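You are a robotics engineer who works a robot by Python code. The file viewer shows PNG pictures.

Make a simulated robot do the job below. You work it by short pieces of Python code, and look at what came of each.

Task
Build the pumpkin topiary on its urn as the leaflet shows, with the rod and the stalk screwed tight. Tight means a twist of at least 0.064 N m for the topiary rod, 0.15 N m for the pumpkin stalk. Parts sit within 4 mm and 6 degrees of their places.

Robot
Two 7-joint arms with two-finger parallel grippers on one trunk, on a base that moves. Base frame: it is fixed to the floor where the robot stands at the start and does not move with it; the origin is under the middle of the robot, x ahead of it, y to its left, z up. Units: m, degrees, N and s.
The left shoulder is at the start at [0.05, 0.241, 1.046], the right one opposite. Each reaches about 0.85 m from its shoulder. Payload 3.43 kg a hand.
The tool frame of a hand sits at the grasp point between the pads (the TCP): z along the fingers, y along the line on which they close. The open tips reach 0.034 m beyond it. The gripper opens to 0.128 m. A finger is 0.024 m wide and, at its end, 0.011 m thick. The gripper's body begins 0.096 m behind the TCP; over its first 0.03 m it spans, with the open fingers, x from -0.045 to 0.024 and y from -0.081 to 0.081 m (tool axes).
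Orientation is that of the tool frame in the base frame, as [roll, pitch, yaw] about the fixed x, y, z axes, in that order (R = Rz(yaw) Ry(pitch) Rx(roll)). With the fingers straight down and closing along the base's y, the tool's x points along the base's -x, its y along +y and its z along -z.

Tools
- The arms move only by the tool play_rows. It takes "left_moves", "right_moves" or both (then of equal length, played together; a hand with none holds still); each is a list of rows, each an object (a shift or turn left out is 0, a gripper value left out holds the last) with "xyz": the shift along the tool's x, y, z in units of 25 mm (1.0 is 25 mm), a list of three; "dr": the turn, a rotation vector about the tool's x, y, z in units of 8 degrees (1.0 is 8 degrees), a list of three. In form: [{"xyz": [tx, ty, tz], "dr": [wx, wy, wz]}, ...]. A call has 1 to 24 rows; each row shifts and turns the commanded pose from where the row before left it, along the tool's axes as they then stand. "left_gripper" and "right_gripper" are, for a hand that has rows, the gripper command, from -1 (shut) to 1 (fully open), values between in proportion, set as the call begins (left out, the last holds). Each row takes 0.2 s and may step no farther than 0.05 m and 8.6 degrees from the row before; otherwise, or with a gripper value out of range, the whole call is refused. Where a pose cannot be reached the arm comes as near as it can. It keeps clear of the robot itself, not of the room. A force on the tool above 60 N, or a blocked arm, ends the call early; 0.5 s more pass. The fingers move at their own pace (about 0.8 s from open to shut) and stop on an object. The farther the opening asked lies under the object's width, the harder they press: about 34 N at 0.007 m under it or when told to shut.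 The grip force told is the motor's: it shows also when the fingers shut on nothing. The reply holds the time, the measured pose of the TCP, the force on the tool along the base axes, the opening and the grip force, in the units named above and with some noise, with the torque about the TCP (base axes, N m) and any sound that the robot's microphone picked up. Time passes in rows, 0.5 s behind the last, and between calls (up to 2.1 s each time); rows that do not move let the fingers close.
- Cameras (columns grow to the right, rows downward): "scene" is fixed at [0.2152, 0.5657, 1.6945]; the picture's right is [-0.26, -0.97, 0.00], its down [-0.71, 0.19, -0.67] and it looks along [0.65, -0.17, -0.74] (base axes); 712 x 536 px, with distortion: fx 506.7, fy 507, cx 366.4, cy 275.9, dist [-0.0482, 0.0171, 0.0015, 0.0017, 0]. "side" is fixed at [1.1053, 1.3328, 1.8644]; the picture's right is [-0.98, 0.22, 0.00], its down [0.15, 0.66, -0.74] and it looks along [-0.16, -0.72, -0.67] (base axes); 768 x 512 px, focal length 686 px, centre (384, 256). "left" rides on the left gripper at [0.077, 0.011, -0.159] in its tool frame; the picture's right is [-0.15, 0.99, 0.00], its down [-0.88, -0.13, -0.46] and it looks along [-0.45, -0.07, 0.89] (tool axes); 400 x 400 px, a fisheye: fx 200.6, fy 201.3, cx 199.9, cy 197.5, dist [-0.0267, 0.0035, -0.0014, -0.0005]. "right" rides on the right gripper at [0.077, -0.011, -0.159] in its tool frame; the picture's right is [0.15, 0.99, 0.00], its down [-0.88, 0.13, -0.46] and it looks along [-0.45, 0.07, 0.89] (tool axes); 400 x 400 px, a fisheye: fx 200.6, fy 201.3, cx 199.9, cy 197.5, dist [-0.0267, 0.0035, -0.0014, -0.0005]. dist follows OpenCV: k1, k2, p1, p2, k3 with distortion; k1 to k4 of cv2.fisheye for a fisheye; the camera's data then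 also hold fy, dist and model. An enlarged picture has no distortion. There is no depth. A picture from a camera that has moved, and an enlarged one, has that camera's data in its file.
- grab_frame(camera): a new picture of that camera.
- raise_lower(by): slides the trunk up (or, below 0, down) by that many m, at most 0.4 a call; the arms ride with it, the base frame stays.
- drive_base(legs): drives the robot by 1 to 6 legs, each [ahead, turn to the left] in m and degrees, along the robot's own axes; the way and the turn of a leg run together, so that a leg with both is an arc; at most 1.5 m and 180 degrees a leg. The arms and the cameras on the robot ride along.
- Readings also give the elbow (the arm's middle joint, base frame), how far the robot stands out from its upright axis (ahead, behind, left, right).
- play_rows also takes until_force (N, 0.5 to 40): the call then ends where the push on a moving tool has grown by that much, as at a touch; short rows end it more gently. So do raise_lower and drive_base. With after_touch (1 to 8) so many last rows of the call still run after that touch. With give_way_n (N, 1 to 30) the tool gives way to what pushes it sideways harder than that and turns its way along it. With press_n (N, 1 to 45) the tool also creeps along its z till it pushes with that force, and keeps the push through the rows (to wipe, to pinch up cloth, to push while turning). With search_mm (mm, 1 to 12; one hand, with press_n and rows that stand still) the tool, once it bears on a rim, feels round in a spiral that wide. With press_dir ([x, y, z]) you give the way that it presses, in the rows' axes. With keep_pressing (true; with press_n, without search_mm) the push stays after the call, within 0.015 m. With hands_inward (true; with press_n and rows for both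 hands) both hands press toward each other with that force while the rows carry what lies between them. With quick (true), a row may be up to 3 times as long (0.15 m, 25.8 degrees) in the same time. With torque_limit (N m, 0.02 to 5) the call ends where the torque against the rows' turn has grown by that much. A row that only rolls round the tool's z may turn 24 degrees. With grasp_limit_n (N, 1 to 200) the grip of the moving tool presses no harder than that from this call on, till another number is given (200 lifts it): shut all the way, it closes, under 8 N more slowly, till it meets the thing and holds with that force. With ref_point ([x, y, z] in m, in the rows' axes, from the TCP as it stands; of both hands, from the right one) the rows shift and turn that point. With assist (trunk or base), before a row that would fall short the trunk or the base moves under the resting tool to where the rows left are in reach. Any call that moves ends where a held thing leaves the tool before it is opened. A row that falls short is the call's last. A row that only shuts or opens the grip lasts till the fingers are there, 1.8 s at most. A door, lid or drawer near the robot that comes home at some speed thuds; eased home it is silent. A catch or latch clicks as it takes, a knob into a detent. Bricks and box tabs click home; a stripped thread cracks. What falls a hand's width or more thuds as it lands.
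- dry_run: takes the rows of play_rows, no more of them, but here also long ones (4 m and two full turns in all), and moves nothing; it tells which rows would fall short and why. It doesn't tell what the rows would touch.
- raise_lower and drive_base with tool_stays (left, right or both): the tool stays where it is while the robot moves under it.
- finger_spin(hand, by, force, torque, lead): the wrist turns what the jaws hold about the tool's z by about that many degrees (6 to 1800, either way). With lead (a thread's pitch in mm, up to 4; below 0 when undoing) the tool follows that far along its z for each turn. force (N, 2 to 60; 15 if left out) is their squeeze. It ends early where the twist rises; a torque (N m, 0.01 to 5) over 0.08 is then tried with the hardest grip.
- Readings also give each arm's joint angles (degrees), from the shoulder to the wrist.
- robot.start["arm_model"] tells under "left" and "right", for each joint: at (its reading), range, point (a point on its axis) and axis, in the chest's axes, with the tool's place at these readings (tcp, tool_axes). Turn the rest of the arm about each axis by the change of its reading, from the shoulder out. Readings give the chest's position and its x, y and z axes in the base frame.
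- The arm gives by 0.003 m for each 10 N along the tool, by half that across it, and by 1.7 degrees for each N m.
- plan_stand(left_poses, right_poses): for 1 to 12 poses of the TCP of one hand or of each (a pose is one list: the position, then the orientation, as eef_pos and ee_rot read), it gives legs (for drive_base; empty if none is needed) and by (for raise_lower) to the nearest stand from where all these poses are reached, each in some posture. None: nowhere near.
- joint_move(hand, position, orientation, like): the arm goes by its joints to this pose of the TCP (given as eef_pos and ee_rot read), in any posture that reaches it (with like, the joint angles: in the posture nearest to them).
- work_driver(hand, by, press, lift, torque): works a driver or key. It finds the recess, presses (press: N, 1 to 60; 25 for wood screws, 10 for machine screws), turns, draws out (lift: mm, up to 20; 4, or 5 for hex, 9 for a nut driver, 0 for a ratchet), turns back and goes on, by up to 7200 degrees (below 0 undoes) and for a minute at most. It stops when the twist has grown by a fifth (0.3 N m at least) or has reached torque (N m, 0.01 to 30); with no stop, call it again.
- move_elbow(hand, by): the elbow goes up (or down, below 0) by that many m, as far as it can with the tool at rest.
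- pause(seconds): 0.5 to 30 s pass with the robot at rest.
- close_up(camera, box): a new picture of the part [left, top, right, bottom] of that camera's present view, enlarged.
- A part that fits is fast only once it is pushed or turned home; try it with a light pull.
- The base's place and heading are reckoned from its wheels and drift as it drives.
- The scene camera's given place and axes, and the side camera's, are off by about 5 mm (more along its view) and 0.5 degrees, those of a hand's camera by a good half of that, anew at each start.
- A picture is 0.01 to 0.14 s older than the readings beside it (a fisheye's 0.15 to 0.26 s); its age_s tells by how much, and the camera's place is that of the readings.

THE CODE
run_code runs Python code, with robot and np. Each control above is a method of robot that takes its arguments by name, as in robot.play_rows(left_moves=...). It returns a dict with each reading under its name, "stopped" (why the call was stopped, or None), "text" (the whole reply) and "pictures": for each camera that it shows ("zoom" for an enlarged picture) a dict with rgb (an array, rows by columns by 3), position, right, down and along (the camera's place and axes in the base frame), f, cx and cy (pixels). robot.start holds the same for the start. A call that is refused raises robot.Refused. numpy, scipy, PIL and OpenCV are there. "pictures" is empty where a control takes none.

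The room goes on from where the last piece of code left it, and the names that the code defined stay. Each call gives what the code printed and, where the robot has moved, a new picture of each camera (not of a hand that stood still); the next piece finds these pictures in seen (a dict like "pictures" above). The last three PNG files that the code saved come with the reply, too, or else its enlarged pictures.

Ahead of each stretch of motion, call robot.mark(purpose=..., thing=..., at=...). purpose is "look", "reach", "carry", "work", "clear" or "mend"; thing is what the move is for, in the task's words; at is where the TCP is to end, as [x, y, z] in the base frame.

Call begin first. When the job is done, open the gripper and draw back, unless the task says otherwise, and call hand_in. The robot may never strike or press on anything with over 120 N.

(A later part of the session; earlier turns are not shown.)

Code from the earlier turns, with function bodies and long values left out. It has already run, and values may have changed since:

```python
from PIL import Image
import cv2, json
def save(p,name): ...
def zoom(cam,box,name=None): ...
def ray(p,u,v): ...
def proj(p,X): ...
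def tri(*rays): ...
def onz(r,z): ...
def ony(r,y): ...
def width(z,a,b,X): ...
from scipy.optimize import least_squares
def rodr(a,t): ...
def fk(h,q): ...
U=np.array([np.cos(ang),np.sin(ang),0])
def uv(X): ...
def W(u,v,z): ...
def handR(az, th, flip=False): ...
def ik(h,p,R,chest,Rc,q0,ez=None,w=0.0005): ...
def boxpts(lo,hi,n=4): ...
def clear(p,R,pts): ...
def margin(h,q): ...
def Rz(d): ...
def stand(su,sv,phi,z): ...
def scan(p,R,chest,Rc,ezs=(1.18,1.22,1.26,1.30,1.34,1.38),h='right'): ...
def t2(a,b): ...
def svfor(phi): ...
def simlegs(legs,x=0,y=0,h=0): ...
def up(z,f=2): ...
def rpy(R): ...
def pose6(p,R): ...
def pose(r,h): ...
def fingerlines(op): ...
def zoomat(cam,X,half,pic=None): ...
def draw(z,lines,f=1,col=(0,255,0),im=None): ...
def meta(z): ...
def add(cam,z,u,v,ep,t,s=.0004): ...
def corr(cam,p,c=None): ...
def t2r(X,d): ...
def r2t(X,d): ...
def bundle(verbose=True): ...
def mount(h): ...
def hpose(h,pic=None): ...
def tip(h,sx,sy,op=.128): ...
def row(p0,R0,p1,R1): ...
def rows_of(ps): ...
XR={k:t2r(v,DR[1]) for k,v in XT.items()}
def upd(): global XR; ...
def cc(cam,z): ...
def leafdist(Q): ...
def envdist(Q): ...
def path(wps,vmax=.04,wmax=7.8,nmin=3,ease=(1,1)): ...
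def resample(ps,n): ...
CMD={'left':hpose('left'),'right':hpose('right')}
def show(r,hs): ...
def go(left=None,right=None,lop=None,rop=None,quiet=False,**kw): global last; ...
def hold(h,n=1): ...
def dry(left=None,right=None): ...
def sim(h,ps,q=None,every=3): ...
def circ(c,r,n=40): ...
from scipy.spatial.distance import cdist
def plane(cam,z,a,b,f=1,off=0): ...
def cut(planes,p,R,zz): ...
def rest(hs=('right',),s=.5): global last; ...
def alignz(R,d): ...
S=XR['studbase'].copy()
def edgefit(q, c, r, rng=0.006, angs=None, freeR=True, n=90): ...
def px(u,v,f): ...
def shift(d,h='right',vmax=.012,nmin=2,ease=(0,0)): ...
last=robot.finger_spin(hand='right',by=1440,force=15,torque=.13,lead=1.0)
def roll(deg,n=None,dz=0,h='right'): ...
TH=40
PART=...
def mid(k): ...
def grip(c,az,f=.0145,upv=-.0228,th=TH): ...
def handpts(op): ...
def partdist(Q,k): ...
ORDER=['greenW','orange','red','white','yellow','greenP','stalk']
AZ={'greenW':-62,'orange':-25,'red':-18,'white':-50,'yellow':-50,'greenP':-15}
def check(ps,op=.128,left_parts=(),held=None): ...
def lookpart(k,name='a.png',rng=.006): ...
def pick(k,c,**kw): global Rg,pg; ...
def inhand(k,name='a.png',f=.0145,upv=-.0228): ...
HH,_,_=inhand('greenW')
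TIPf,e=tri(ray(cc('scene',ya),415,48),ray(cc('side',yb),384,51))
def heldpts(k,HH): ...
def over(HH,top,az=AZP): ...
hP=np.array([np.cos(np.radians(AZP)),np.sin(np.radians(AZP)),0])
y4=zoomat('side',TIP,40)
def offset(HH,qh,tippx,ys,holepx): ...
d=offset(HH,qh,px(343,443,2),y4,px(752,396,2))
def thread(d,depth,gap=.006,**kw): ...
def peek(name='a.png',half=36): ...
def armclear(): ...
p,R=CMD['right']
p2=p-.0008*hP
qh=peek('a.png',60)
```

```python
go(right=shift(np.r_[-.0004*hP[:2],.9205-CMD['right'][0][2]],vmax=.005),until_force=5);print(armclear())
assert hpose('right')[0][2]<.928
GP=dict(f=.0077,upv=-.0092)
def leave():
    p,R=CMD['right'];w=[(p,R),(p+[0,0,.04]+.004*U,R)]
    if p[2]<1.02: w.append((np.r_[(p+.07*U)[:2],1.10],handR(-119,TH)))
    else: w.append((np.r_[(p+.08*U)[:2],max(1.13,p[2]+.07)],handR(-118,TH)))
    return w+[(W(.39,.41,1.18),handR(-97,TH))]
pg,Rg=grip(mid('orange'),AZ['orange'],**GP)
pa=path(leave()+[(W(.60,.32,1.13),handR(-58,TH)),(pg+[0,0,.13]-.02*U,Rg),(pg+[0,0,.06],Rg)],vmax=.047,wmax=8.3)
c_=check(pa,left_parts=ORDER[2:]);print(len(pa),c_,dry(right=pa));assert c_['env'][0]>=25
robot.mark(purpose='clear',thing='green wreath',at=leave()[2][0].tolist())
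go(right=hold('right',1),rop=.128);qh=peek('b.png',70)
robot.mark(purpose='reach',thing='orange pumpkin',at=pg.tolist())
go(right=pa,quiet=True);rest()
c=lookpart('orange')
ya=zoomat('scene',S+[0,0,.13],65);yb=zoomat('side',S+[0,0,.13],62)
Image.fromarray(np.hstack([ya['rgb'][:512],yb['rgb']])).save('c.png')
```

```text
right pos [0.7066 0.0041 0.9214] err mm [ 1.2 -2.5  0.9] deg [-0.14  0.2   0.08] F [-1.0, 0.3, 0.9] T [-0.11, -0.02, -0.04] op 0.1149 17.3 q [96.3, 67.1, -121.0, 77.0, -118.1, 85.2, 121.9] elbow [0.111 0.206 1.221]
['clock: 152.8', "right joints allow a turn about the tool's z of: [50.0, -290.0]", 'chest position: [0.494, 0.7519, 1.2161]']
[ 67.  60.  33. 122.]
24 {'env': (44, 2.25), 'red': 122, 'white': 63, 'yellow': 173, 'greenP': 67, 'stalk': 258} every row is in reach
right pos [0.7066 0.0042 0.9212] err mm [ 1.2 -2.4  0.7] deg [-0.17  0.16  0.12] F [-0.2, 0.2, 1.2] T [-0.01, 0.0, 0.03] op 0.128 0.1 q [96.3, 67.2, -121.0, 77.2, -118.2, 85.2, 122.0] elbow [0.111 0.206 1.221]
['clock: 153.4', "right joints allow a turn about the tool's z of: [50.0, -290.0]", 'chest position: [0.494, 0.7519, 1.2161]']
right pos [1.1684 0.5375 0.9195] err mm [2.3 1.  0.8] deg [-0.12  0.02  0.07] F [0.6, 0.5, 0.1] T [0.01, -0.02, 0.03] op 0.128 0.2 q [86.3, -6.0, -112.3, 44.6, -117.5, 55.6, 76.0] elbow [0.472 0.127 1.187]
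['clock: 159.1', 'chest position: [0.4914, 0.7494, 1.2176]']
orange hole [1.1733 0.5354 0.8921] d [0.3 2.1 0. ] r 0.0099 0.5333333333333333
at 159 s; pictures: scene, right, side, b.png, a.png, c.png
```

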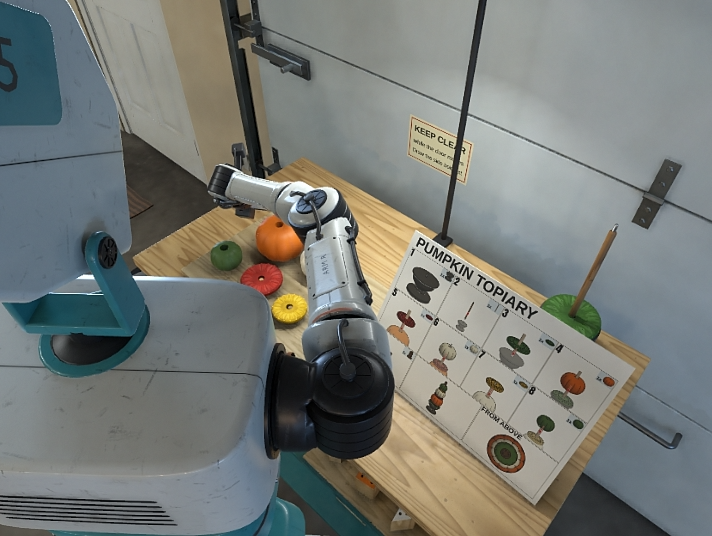

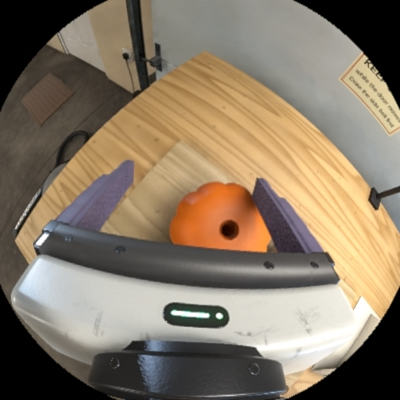

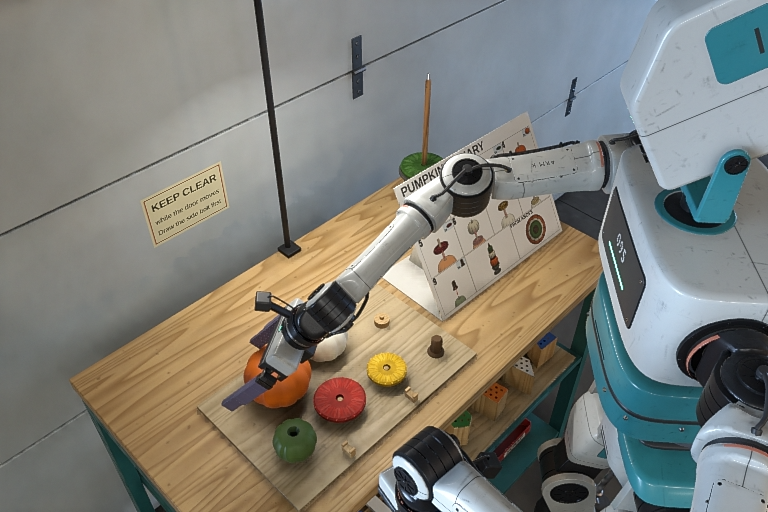

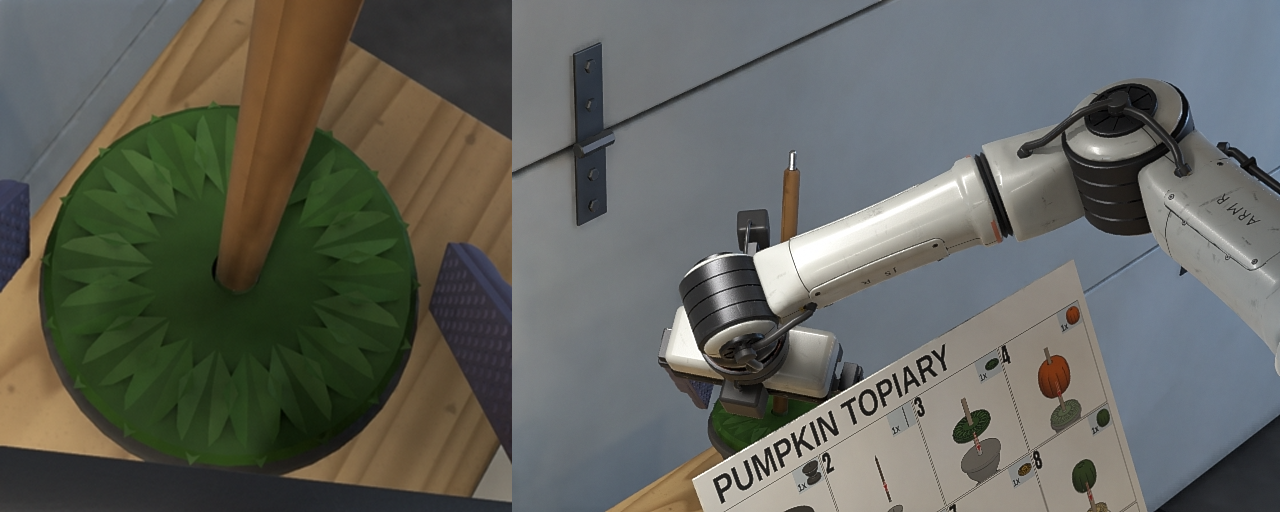

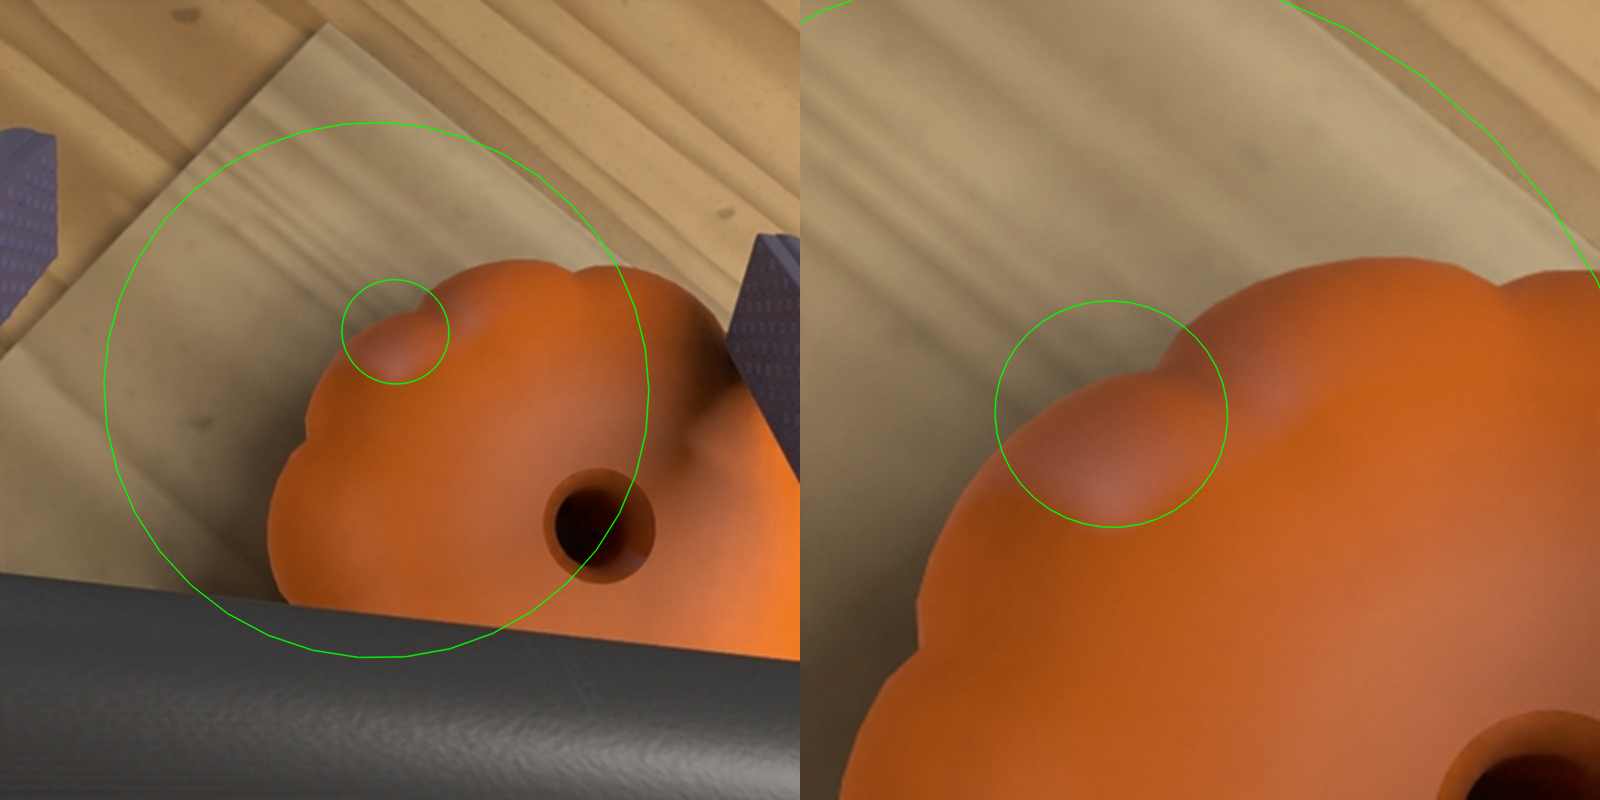

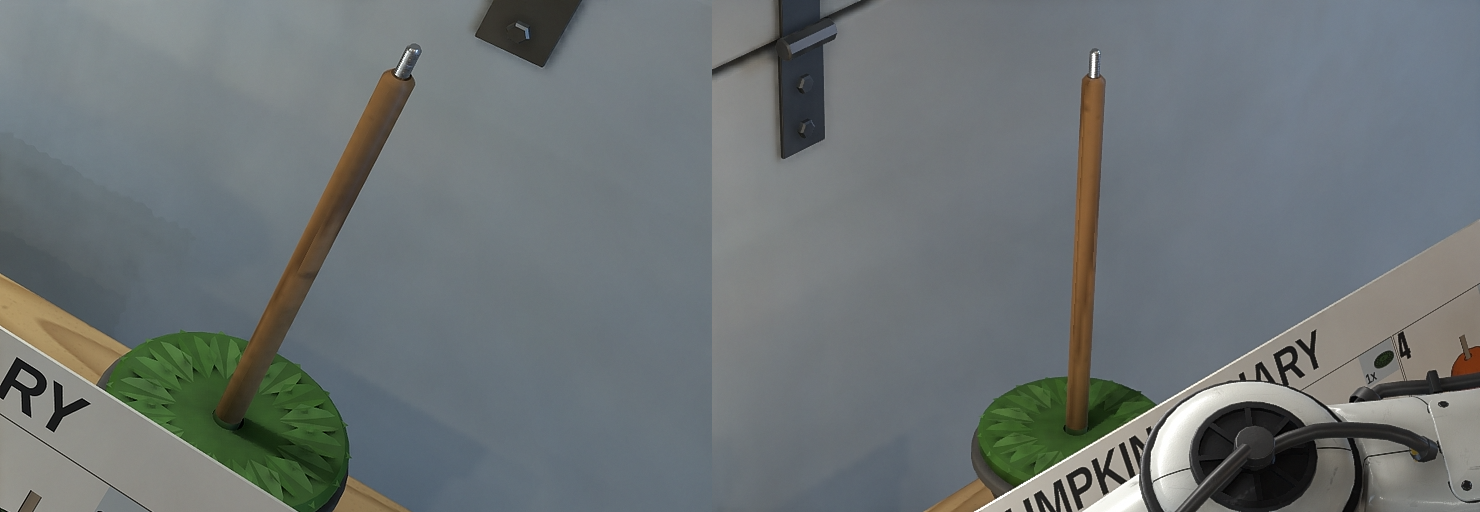

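```python
print(last['text'])
pR,RR=hpose('right')
Ls=[circ(XR[k],.0105 if PART[k]['half']>.01 else .0073) for k in PART if k!='greenW']+[circ(XR['stalk'],.0105)]
y1=zoom('right',[160,165,290,275]);y3=zoom('scene',[200,200,350,330]);y4=zoom('side',[200,300,460,470])
Image.fromarray(up(y1,3)).save('a.png');Image.fromarray(draw(cc('scene',y3),Ls,2)).save('b.png');Image.fromarray(draw(cc('side',y4),Ls+[circ(mid('white'),.0487)],2)).save('c.png')
print('planned least gap to the orange at its old place (mm)',check(pa[:-3],left_parts=['orange']))
```

```text
clock: 159.1
left_eef_pos: [0.9796, 0.9412, 0.9596]
left_ee_rot: [-179.8, 0.0, -160.2]
left_ft_force: [-0.7, 0.2, 0.2]
left_mean force: [0.02, 0.22, 0.03]
left_ft_torque: [-0.03, 0.01, 0.01]
left_opening: 0.05
left_grip_force: 0.0
left_joint angles: [88.6, 68.4, -92.4, 112.9, -91.9, 86.6, -98.7]
left_elbow: [0.8195, 1.1996, 1.2148]
right_eef_pos: [1.1667, 0.5371, 0.9203]
right_ee_rot: [179.9, -39.9, -24.8]
right_ft_force: [0.6, 0.5, 0.1]
right_mean force: [-0.23, -0.35, -0.14]
right_ft_torque: [0.01, -0.02, 0.03]
right_opening: 0.128
right_grip_force: 0.2
right_joint angles: [86.3, -6.0, -112.3, 44.6, -117.5, 55.6, 76.0]
right_elbow: [0.7769, 0.4662, 1.1874]
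trunk travel left (down, up): [-0.388, 0.013]
robot x, y, heading: [0.4966, 0.7524, -16.8]
stands out: [0.748, 0.28, 0.585, 0.297]
chest position: [0.4914, 0.7494, 1.2176]
chest axes: [[0.9565, -0.2916, 0.0], [0.2916, 0.9565, 0.0], [0.0, 0.0, 1.0]]
stops so far: 1
planned least gap to the orange at its old place (mm) {'env': (44, 2.25), 'orange': 72}
at 159 s; pictures: a.png, b.png, c.png
```

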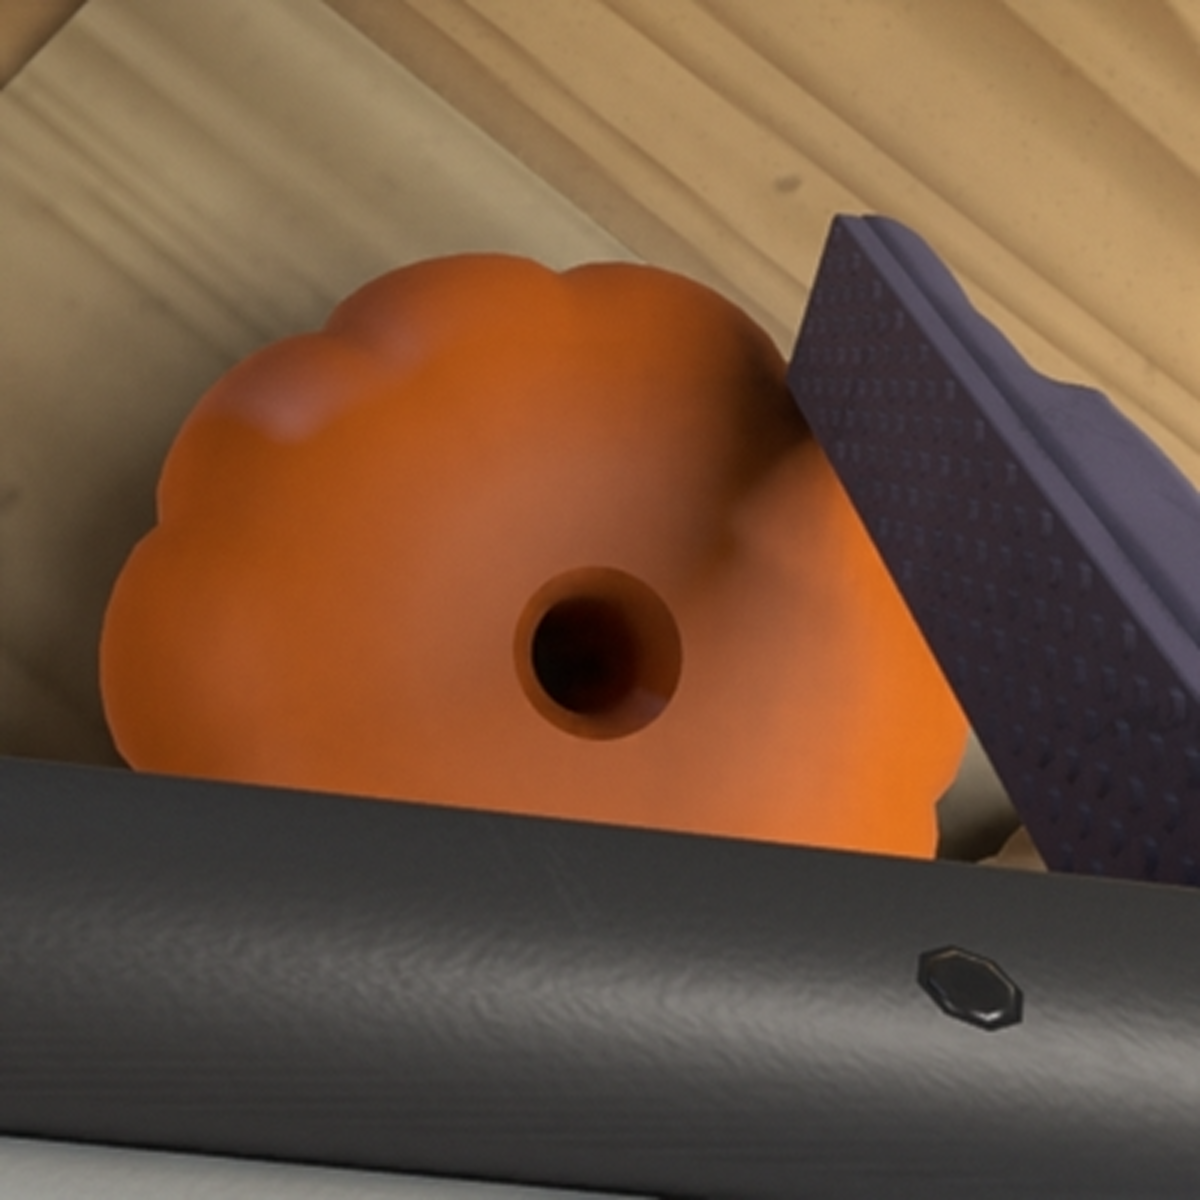

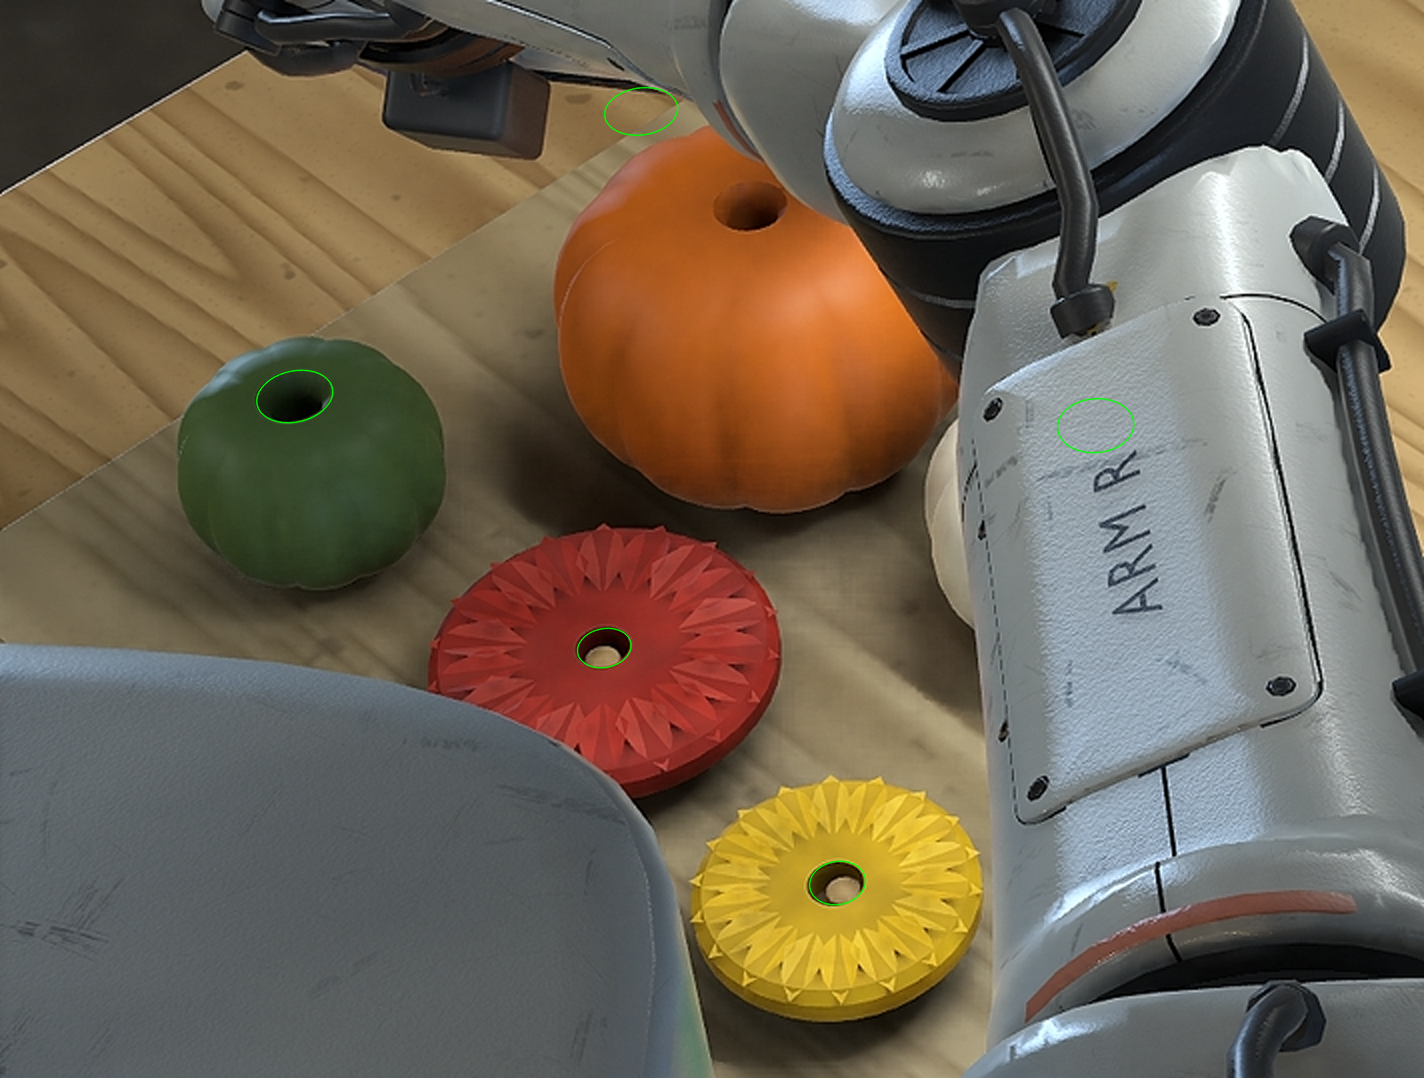

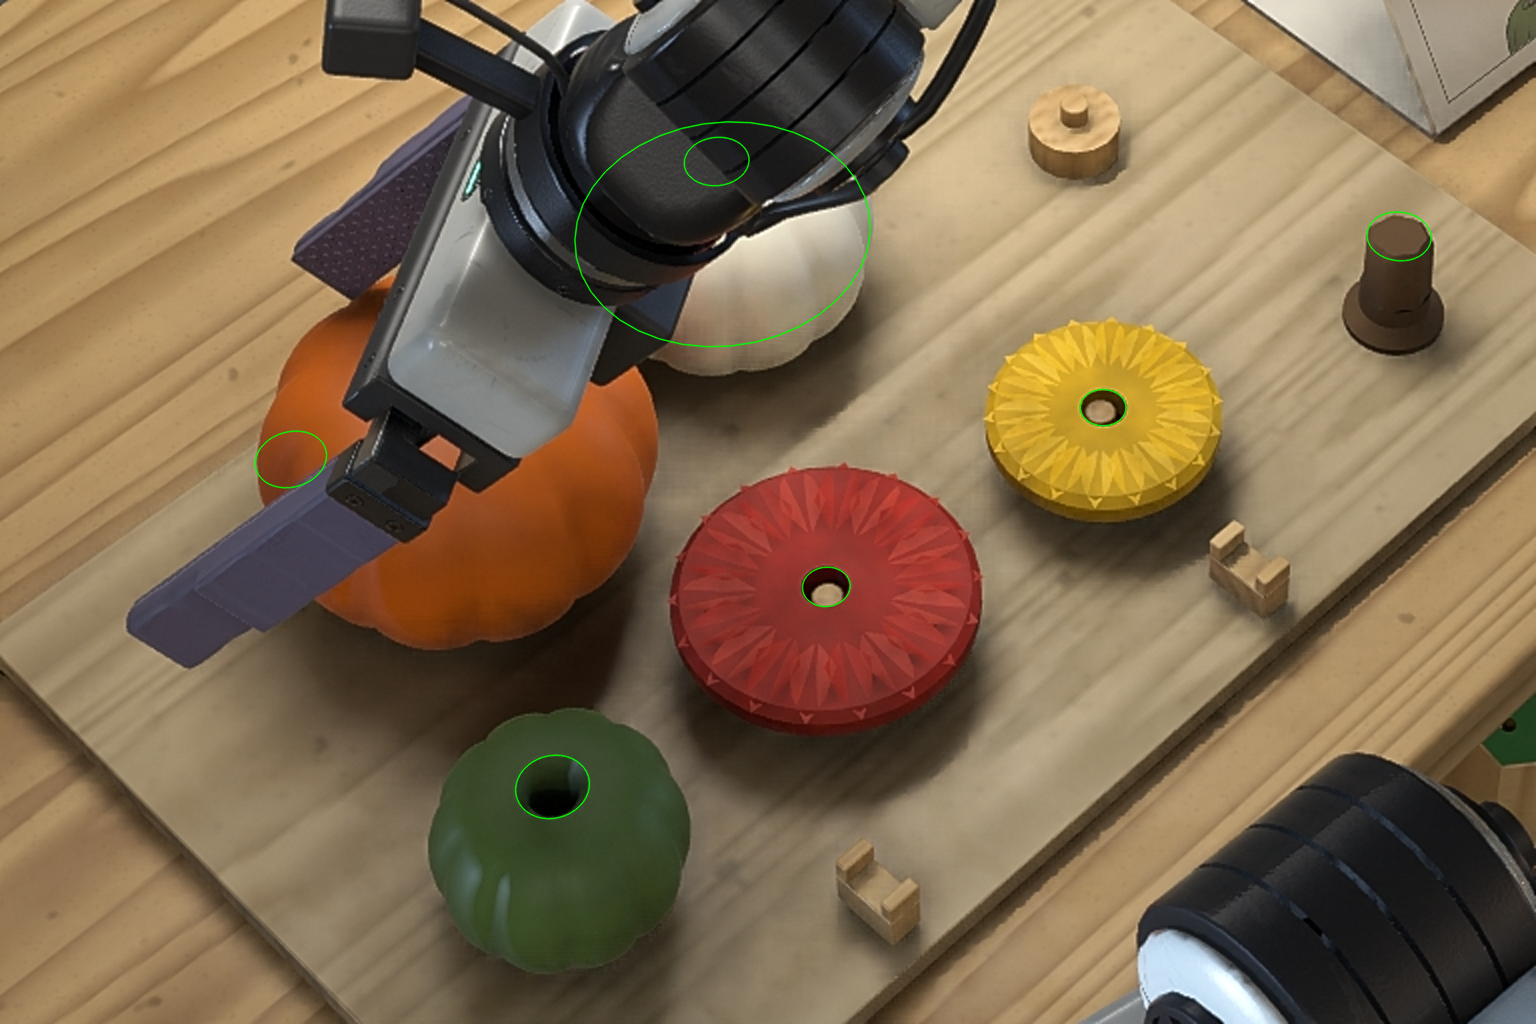

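```python
a=onz(ray(cc('right',y1),*px(598,653,3)),XR['orange'][2]);b=onz(ray(cc('scene',y3),*px(750,206,2)),XR['orange'][2]);print(a,b,uv(a),'moved',b-XR['orange'])
XR['orange']=a
def pumpdist(Q,k):
    c,r_,hf=mid(k),PART[k]['r'],PART[k]['half'];t=np.linspace(-np.pi/2,np.pi/2,120);e=2/2.6
    prof=np.stack([r_*np.cos(t)**e,hf*np.sign(t)*np.abs(np.sin(t))**e],1)
    q=np.stack([np.linalg.norm(Q[:,:2]-c[:2],axis=1),Q[:,2]-c[2]],1);d=cdist(q,prof).min(1)
    return np.where((q[:,0]/r_)**2.6+np.abs(q[:,1]/hf)**2.6<1,-d,d).min()
for az in (-35,-25,-15,-5,5):
    p,R=grip(mid('orange'),az,**GP);Q=handpts(.128)@R.T+p
    print(az,{j:round((pumpdist if j in('white','greenP') else partdist)(Q,j)*1000) for j in ORDER[2:]})
AZ['orange']=-15;pg,Rg=grip(mid('orange'),AZ['orange'],**GP);CMD['right']=hpose('right');p,R=CMD['right']
pm=path([(p,R),(p+.022*R[:,1]+[0,0,.012]+.15*np.r_[(pg-p)[:2],0],handR(-22,TH)),(pg+[0,0,.062],Rg),(pg+[0,0,.05],Rg)],vmax=.02)
print(len(pm),[round(pumpdist(handpts(.128)@R_.T+p_,'orange')*1000) for p_,R_ in resample(pm,14)],check(pm,left_parts=ORDER[2:]))
```

```text
[1.1278 0.5115 0.8921] [1.1239 0.5094 0.8921] [0.7907 0.2809 0.8921] moved [-0.0491 -0.0238  0.    ]
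-35 {'red': 68, 'white': -3, 'yellow': 98, 'greenP': 31, 'stalk': 185}
-25 {'red': 67, 'white': 2, 'yellow': 96, 'greenP': 23, 'stalk': 186}
-15 {'red': 57, 'white': 8, 'yellow': 94, 'greenP': 17, 'stalk': 189}
-5 {'red': 47, 'white': 17, 'yellow': 95, 'greenP': 16, 'stalk': 186}
5 {'red': 39, 'white': 27, 'yellow': 94, 'greenP': 20, 'stalk': 188}
8 [3, 4, 6, 10, 14, 20, 22, 22, 20, 19, 16, 13, 10, 9, 9] {'env': (214, 7.0), 'red': 89, 'white': 28, 'yellow': 135, 'greenP': 36, 'stalk': 217}
at 159 s; pictures: none, as the robot has not moved
```

```python
AZ['orange']=-3;pg,Rg=grip(mid('orange'),AZ['orange'],**GP)
pm=path([(p,R),(p+.018*R[:,1]+[0,0,.014]+.15*np.r_[(pg-p)[:2],0],handR(-19,TH)),(pg+[0,0,.065],Rg),(pg+[0,0,.052],Rg)],vmax=.025)
g=[round(pumpdist(handpts(.128)@R_.T+p_,'orange')*1000) for p_,R_ in resample(pm,14)];print(g,check(pm,left_parts=ORDER[2:]));assert min(g)>=3
sim('right',pm+[(pg,Rg)])
robot.mark(purpose='reach',thing='orange pumpkin',at=pg.tolist())
go(right=pm);rest()
c=lookpart('orange',rng=.004)
```

```text
[3, 4, 6, 12, 18, 21, 24, 24, 23, 22, 19, 15, 12, 10, 10] {'env': (210, 6.0), 'red': 80, 'white': 40, 'yellow': 138, 'greenP': 28, 'stalk': 216}
0 [  86.   -7. -112.   43. -117.   55.   75.] 0.0 [0.47 0.13 1.19] [275. 306. 173. 162.]
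3 [  90.    6. -113.   62. -119.   51.   74.] 0.0 [0.42 0.17 1.21] [237. 257. 141. 138.]
6 [  90.   14. -115.   73. -122.   43.   67.] 0.0 [0.38 0.2  1.21] [209. 205. 111. 121.]
8 [  84.   12. -116.   67. -127.   38.   70.] 0.0 [0.39 0.19 1.18] [212. 194.  93. 101.]
right pos [1.1172 0.5114 0.9096] err mm [-2.9 -0.5 -1.2] deg [ 0.14 -0.05  0.19] F [0.4, -0.3, -0.1] T [0.01, 0.0, -0.01] op 0.128 0.1 q [90.6, 15.0, -115.8, 74.2, -123.0, 41.9, 68.7] elbow [0.386 0.201 1.212]
['clock: 160.9', "right joints allow a turn about the tool's z of: [150.0, -260.0]", 'chest position: [0.4922, 0.7519, 1.2184]']
right pos [1.1171 0.5116 0.9098] err mm [-3.  -0.3 -1. ] deg [ 0.14 -0.03  0.19] F [-0.4, -0.4, -0.2] T [0.01, -0.02, -0.03] op 0.128 0.0 q [90.6, 15.0, -115.8, 74.2, -123.0, 41.9, 68.7] elbow [0.388 0.201 1.212]
['clock: 161.4', 'chest position: [0.4922, 0.7519, 1.2184]']
orange hole [1.1277 0.5113 0.8921] d [-0.1 -0.2  0. ] r 0.0104 0.7888888888888889
at 161 s; pictures: scene, right, side, a.png
```

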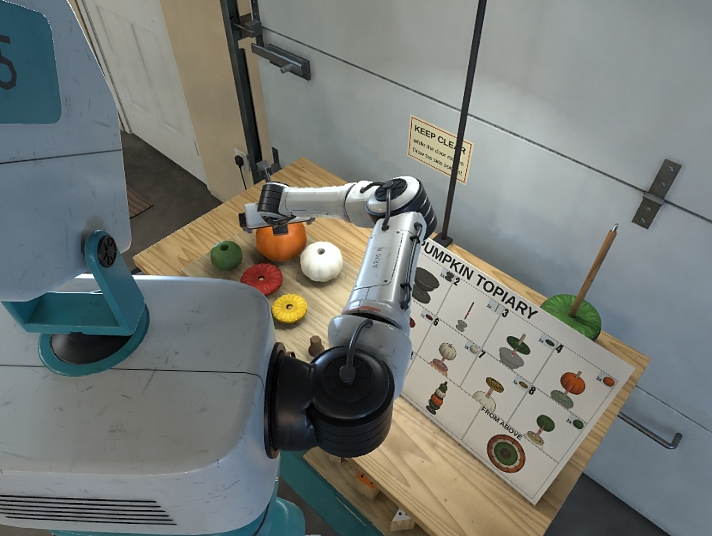

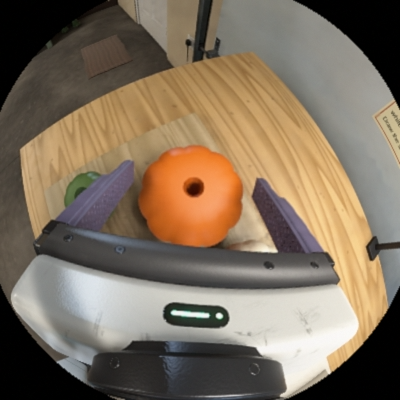

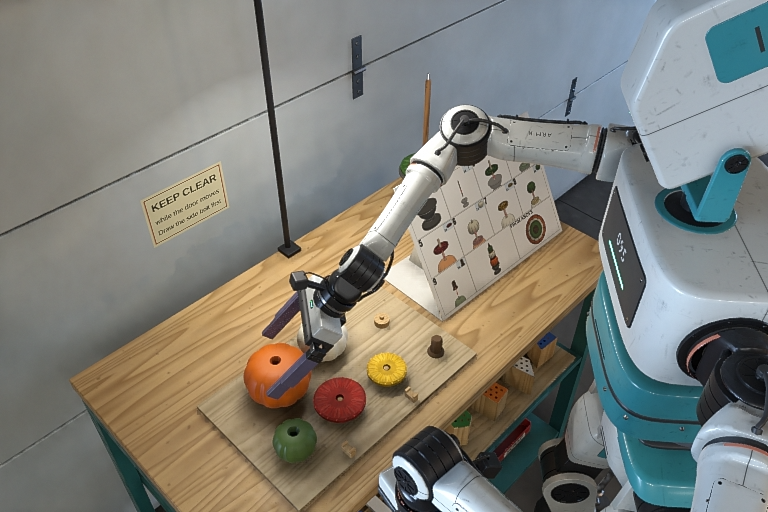

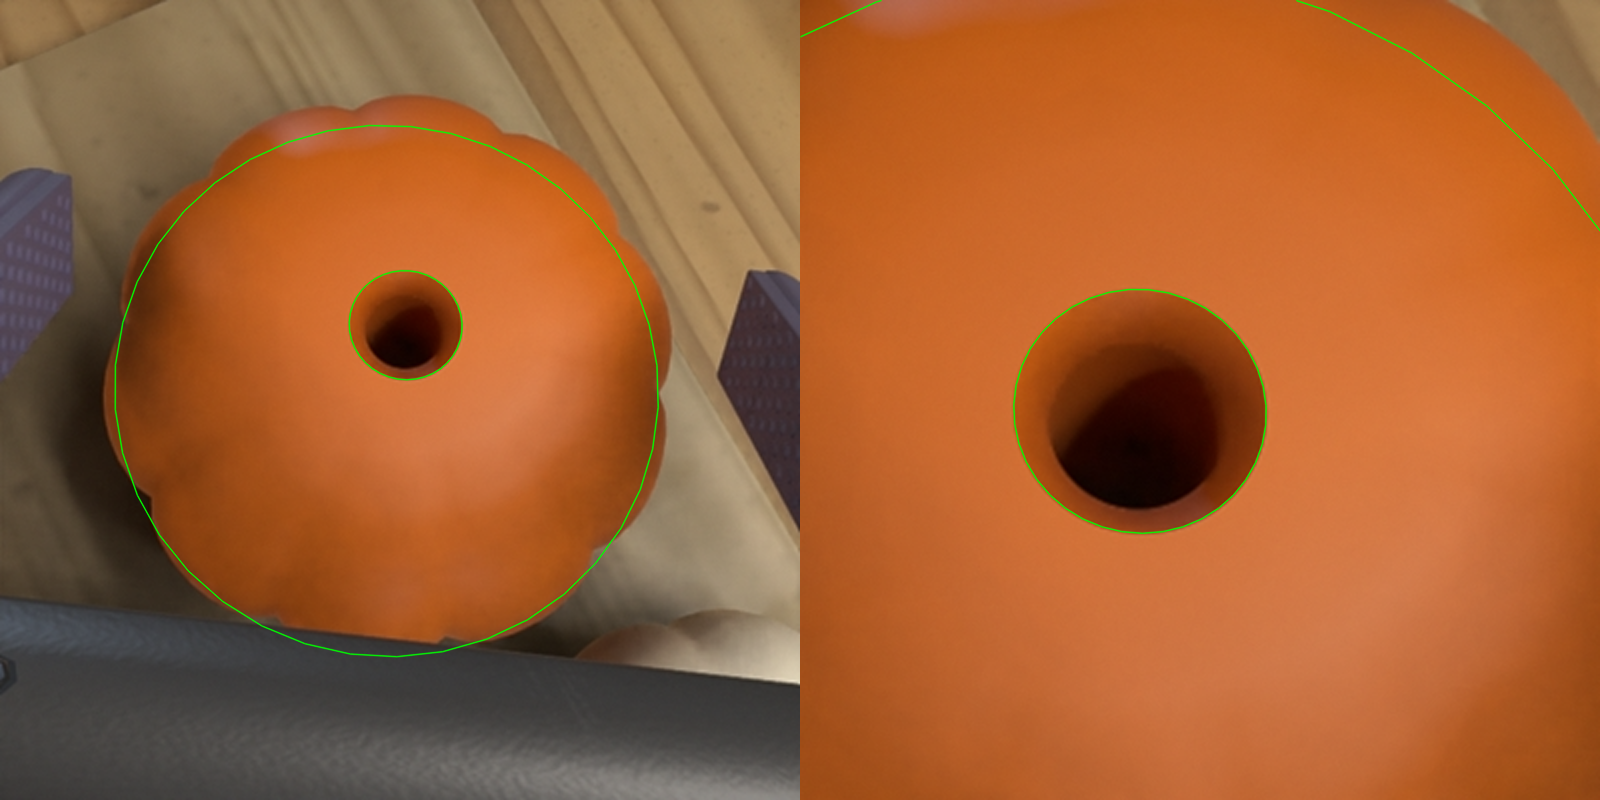

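```python
pick('orange',c,**GP)
assert not last['stopped'] and np.linalg.norm(last['right_ft_force'])<4
go(right=hold('right',1),rop=0,grasp_limit_n=25)
HH,_,c2=inhand('orange',**GP)
pR,RR=hpose('right');y4=zoomat('side',mid('orange')+[0,0,.01],60)
Image.fromarray(up(y4,1)).save('b.png')
```

```text
right pos [1.1209 0.5112 0.8598] err mm [ 0.9 -0.5  1. ] deg [ 0.11 -0.01  0.2 ] F [0.1, 1.4, 0.9] T [0.01, -0.04, 0.01] op 0.128 0.1 q [85.3, 12.3, -117.9, 68.0, -126.5, 37.5, 70.6] elbow [0.391 0.192 1.183]
['clock: 162.8', "right joints allow a turn about the tool's z of: [140.0, -260.0]", 'chest position: [0.4924, 0.7509, 1.2165]']
right pos [1.1209 0.5113 0.8597] err mm [ 0.9 -0.4  0.9] deg [ 0.06 -0.02  0.19] F [0.1, -0.5, 1.1] T [-0.01, 0.0, -0.02] op 0.1162 20.9 q [85.3, 12.3, -117.9, 68.0, -126.6, 37.6, 70.7] elbow [0.391 0.192 1.183]
['clock: 164.3', "right joints allow a turn about the tool's z of: [140.0, -260.0]", 'chest position: [0.4924, 0.7509, 1.2165]']
orange hole in hand f,y 6.2 -0.3 r 0.0103 1.0 world [1.1271 0.5113 0.893 ]
at 164 s; pictures: scene, right, side, a.png, b.png
```

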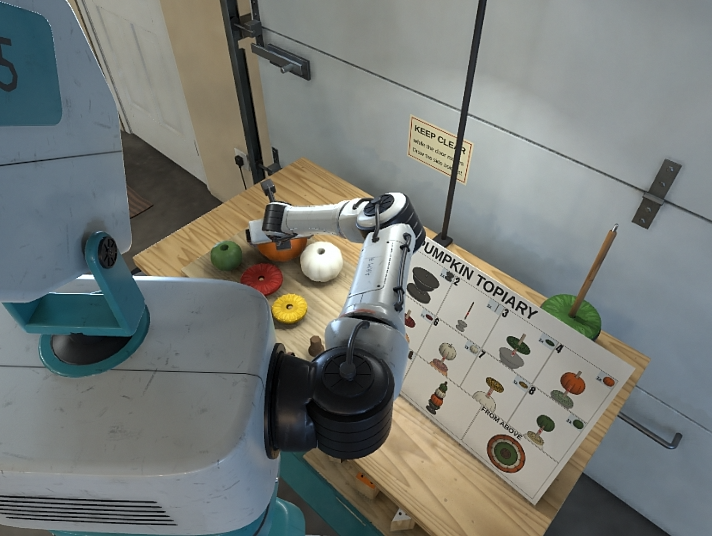

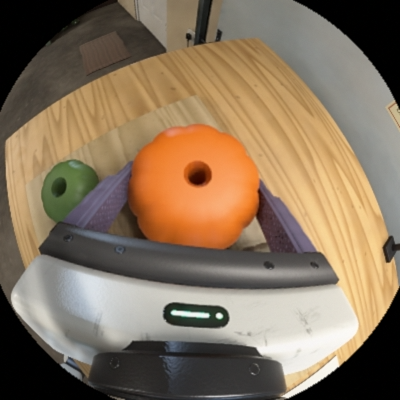

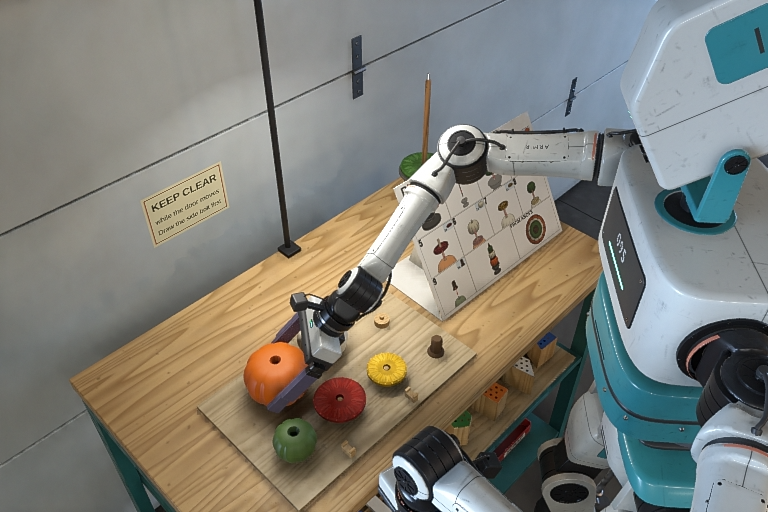

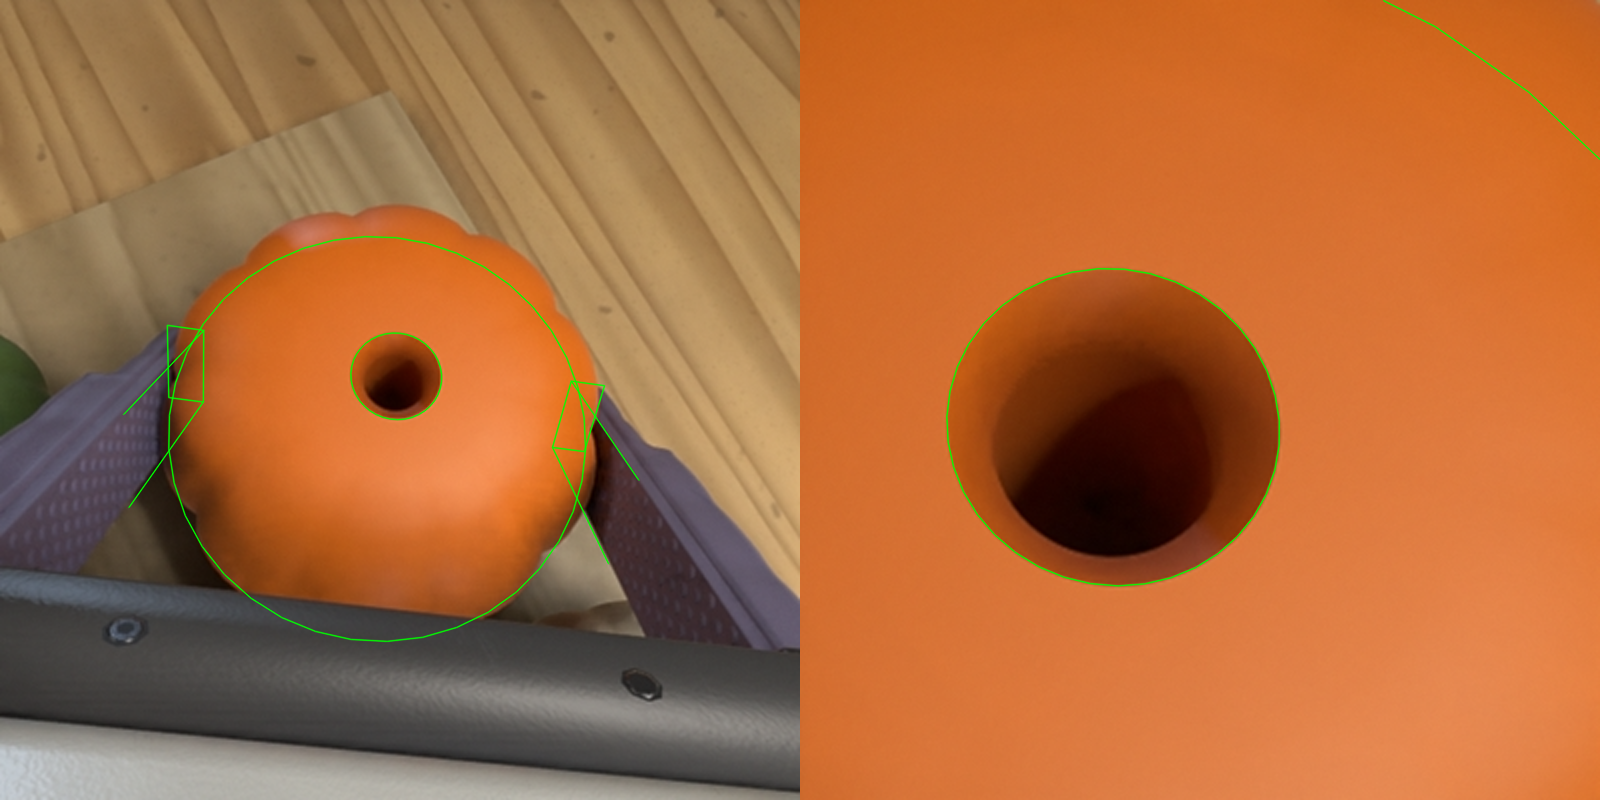

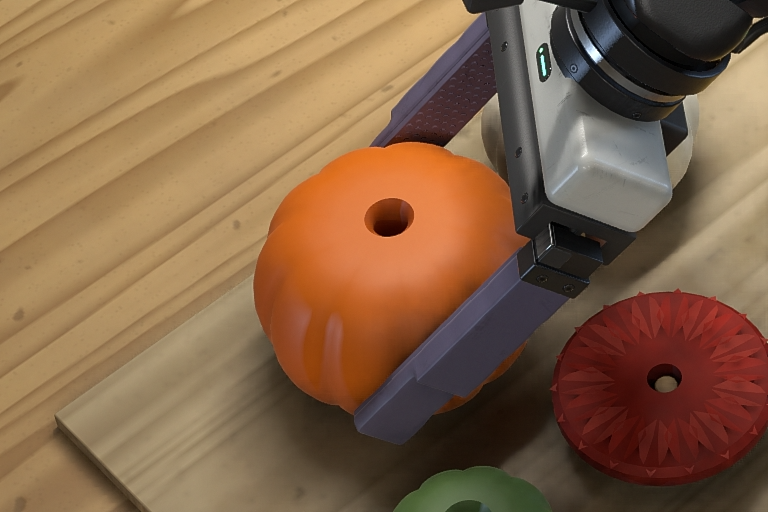

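```python
TIP=np.array([.7002,-.0063,1.141])
def rodnow():
    ya=zoomat('scene',S+[0,0,.13],65);yb=zoomat('side',S+[0,0,.13],62);o=[]
    for z,ref,(u,v) in ((ya,REF[0],(415,48)),(yb,REF[1],(384,51))):
        t=ref[v-14:v+40,u-30:u+18];m=cv2.matchTemplate(z['rgb'],t,cv2.TM_CCOEFF_NORMED);_,s,_,l=cv2.minMaxLoc(m);o.append((l[0]+30,l[1]+14,round(s,2)))
    X,e=tri(ray(cc('scene',ya),*o[0][:2]),ray(cc('side',yb),*o[1][:2]));print('rod tip',o,((X-TIPf)*1000).round(1));return X,min(o[0][2],o[1][2]),ya,yb
REF=(ya['rgb'].copy(),yb['rgb'].copy());X,s,_,_=rodnow();assert s>.9 and np.linalg.norm(X-TIPf)<.002
ph,Rp=over(HH,TIP+[-.001,0,.085+.013])
pb=path([CMD['right'],(pg+[0,0,.10],Rg),(W(.66,.29,1.11),handR(-38,TH)),(W(.52,.34,1.20),handR(-70,TH)),(W(.36,.41,1.23),handR(-98,TH)),(ph-.04*hP+[0,0,.016],handR(-118,TH)),(ph,Rp)],vmax=.045,wmax=8.3)
c_=check(pb,.116,ORDER[2:],heldpts('orange',HH));print(len(pb),c_,dry(right=pb));assert c_['env'][0]>=25
robot.mark(purpose='carry',thing='orange pumpkin',at=over(HH,np.r_[TIP[:2],.982])[0].tolist())
go(right=pb);rest();print(last['right_mean force'])
HH2,qh,c=inhand('orange',**GP);print(HH2-HH,TIP-c)
y4=zoomat('side',TIP+[0,0,.03],45);p,R=hpose('right');dl=np.array([-.0039,.0007,-.0003])
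Image.fromarray(draw(cc('side',y4),[circ(c+dl,.0105),np.array([TIPf+[0,0,.1],TIPf-[0,0,.1]])],2)).save('b.png')
```

```text
rod tip [(415, 48, 1.0), (384, 51, 1.0)] [0. 0. 0.]
23 {'env': (86, 11.5), 'red': 15, 'white': 7, 'yellow': 95, 'greenP': 19, 'stalk': 186} every row is in reach
right pos [0.7008 0.0005 1.2077] err mm [-1.5  1.4  2. ] deg [-0.08  0.15 -0.05] F [-0.4, -0.3, -0.8] T [0.01, 0.0, 0.0] op 0.1162 20.4 q [138.2, 62.3, -129.6, 71.4, -112.8, 110.2, 96.9] elbow [0.106 0.186 1.324]
['clock: 169.2', "right joints allow a turn about the tool's z of: [70.0, -270.0]", 'chest position: [0.4934, 0.7506, 1.2161]']
right pos [0.7004 0.0002 1.208 ] err mm [-1.8  1.1  2.3] deg [-0.05  0.09 -0.04] F [-0.5, -0.3, -0.4] T [0.01, -0.01, 0.02] op 0.1162 20.9 q [138.2, 62.4, -129.6, 71.4, -112.9, 110.2, 96.9] elbow [0.106 0.187 1.325]
['clock: 169.7', 'chest position: [0.4933, 0.7504, 1.2161]']
[-0.47, 0.29, -0.63]
orange hole in hand f,y 6.2 -0.2 r 0.0102 0.7777777777777778 world [ 0.6973 -0.0052  1.2413]
[0.     0.0001 0.    ] [ 0.0029 -0.0011 -0.1003]
at 170 s; pictures: scene, right, side, a.png, b.png
```

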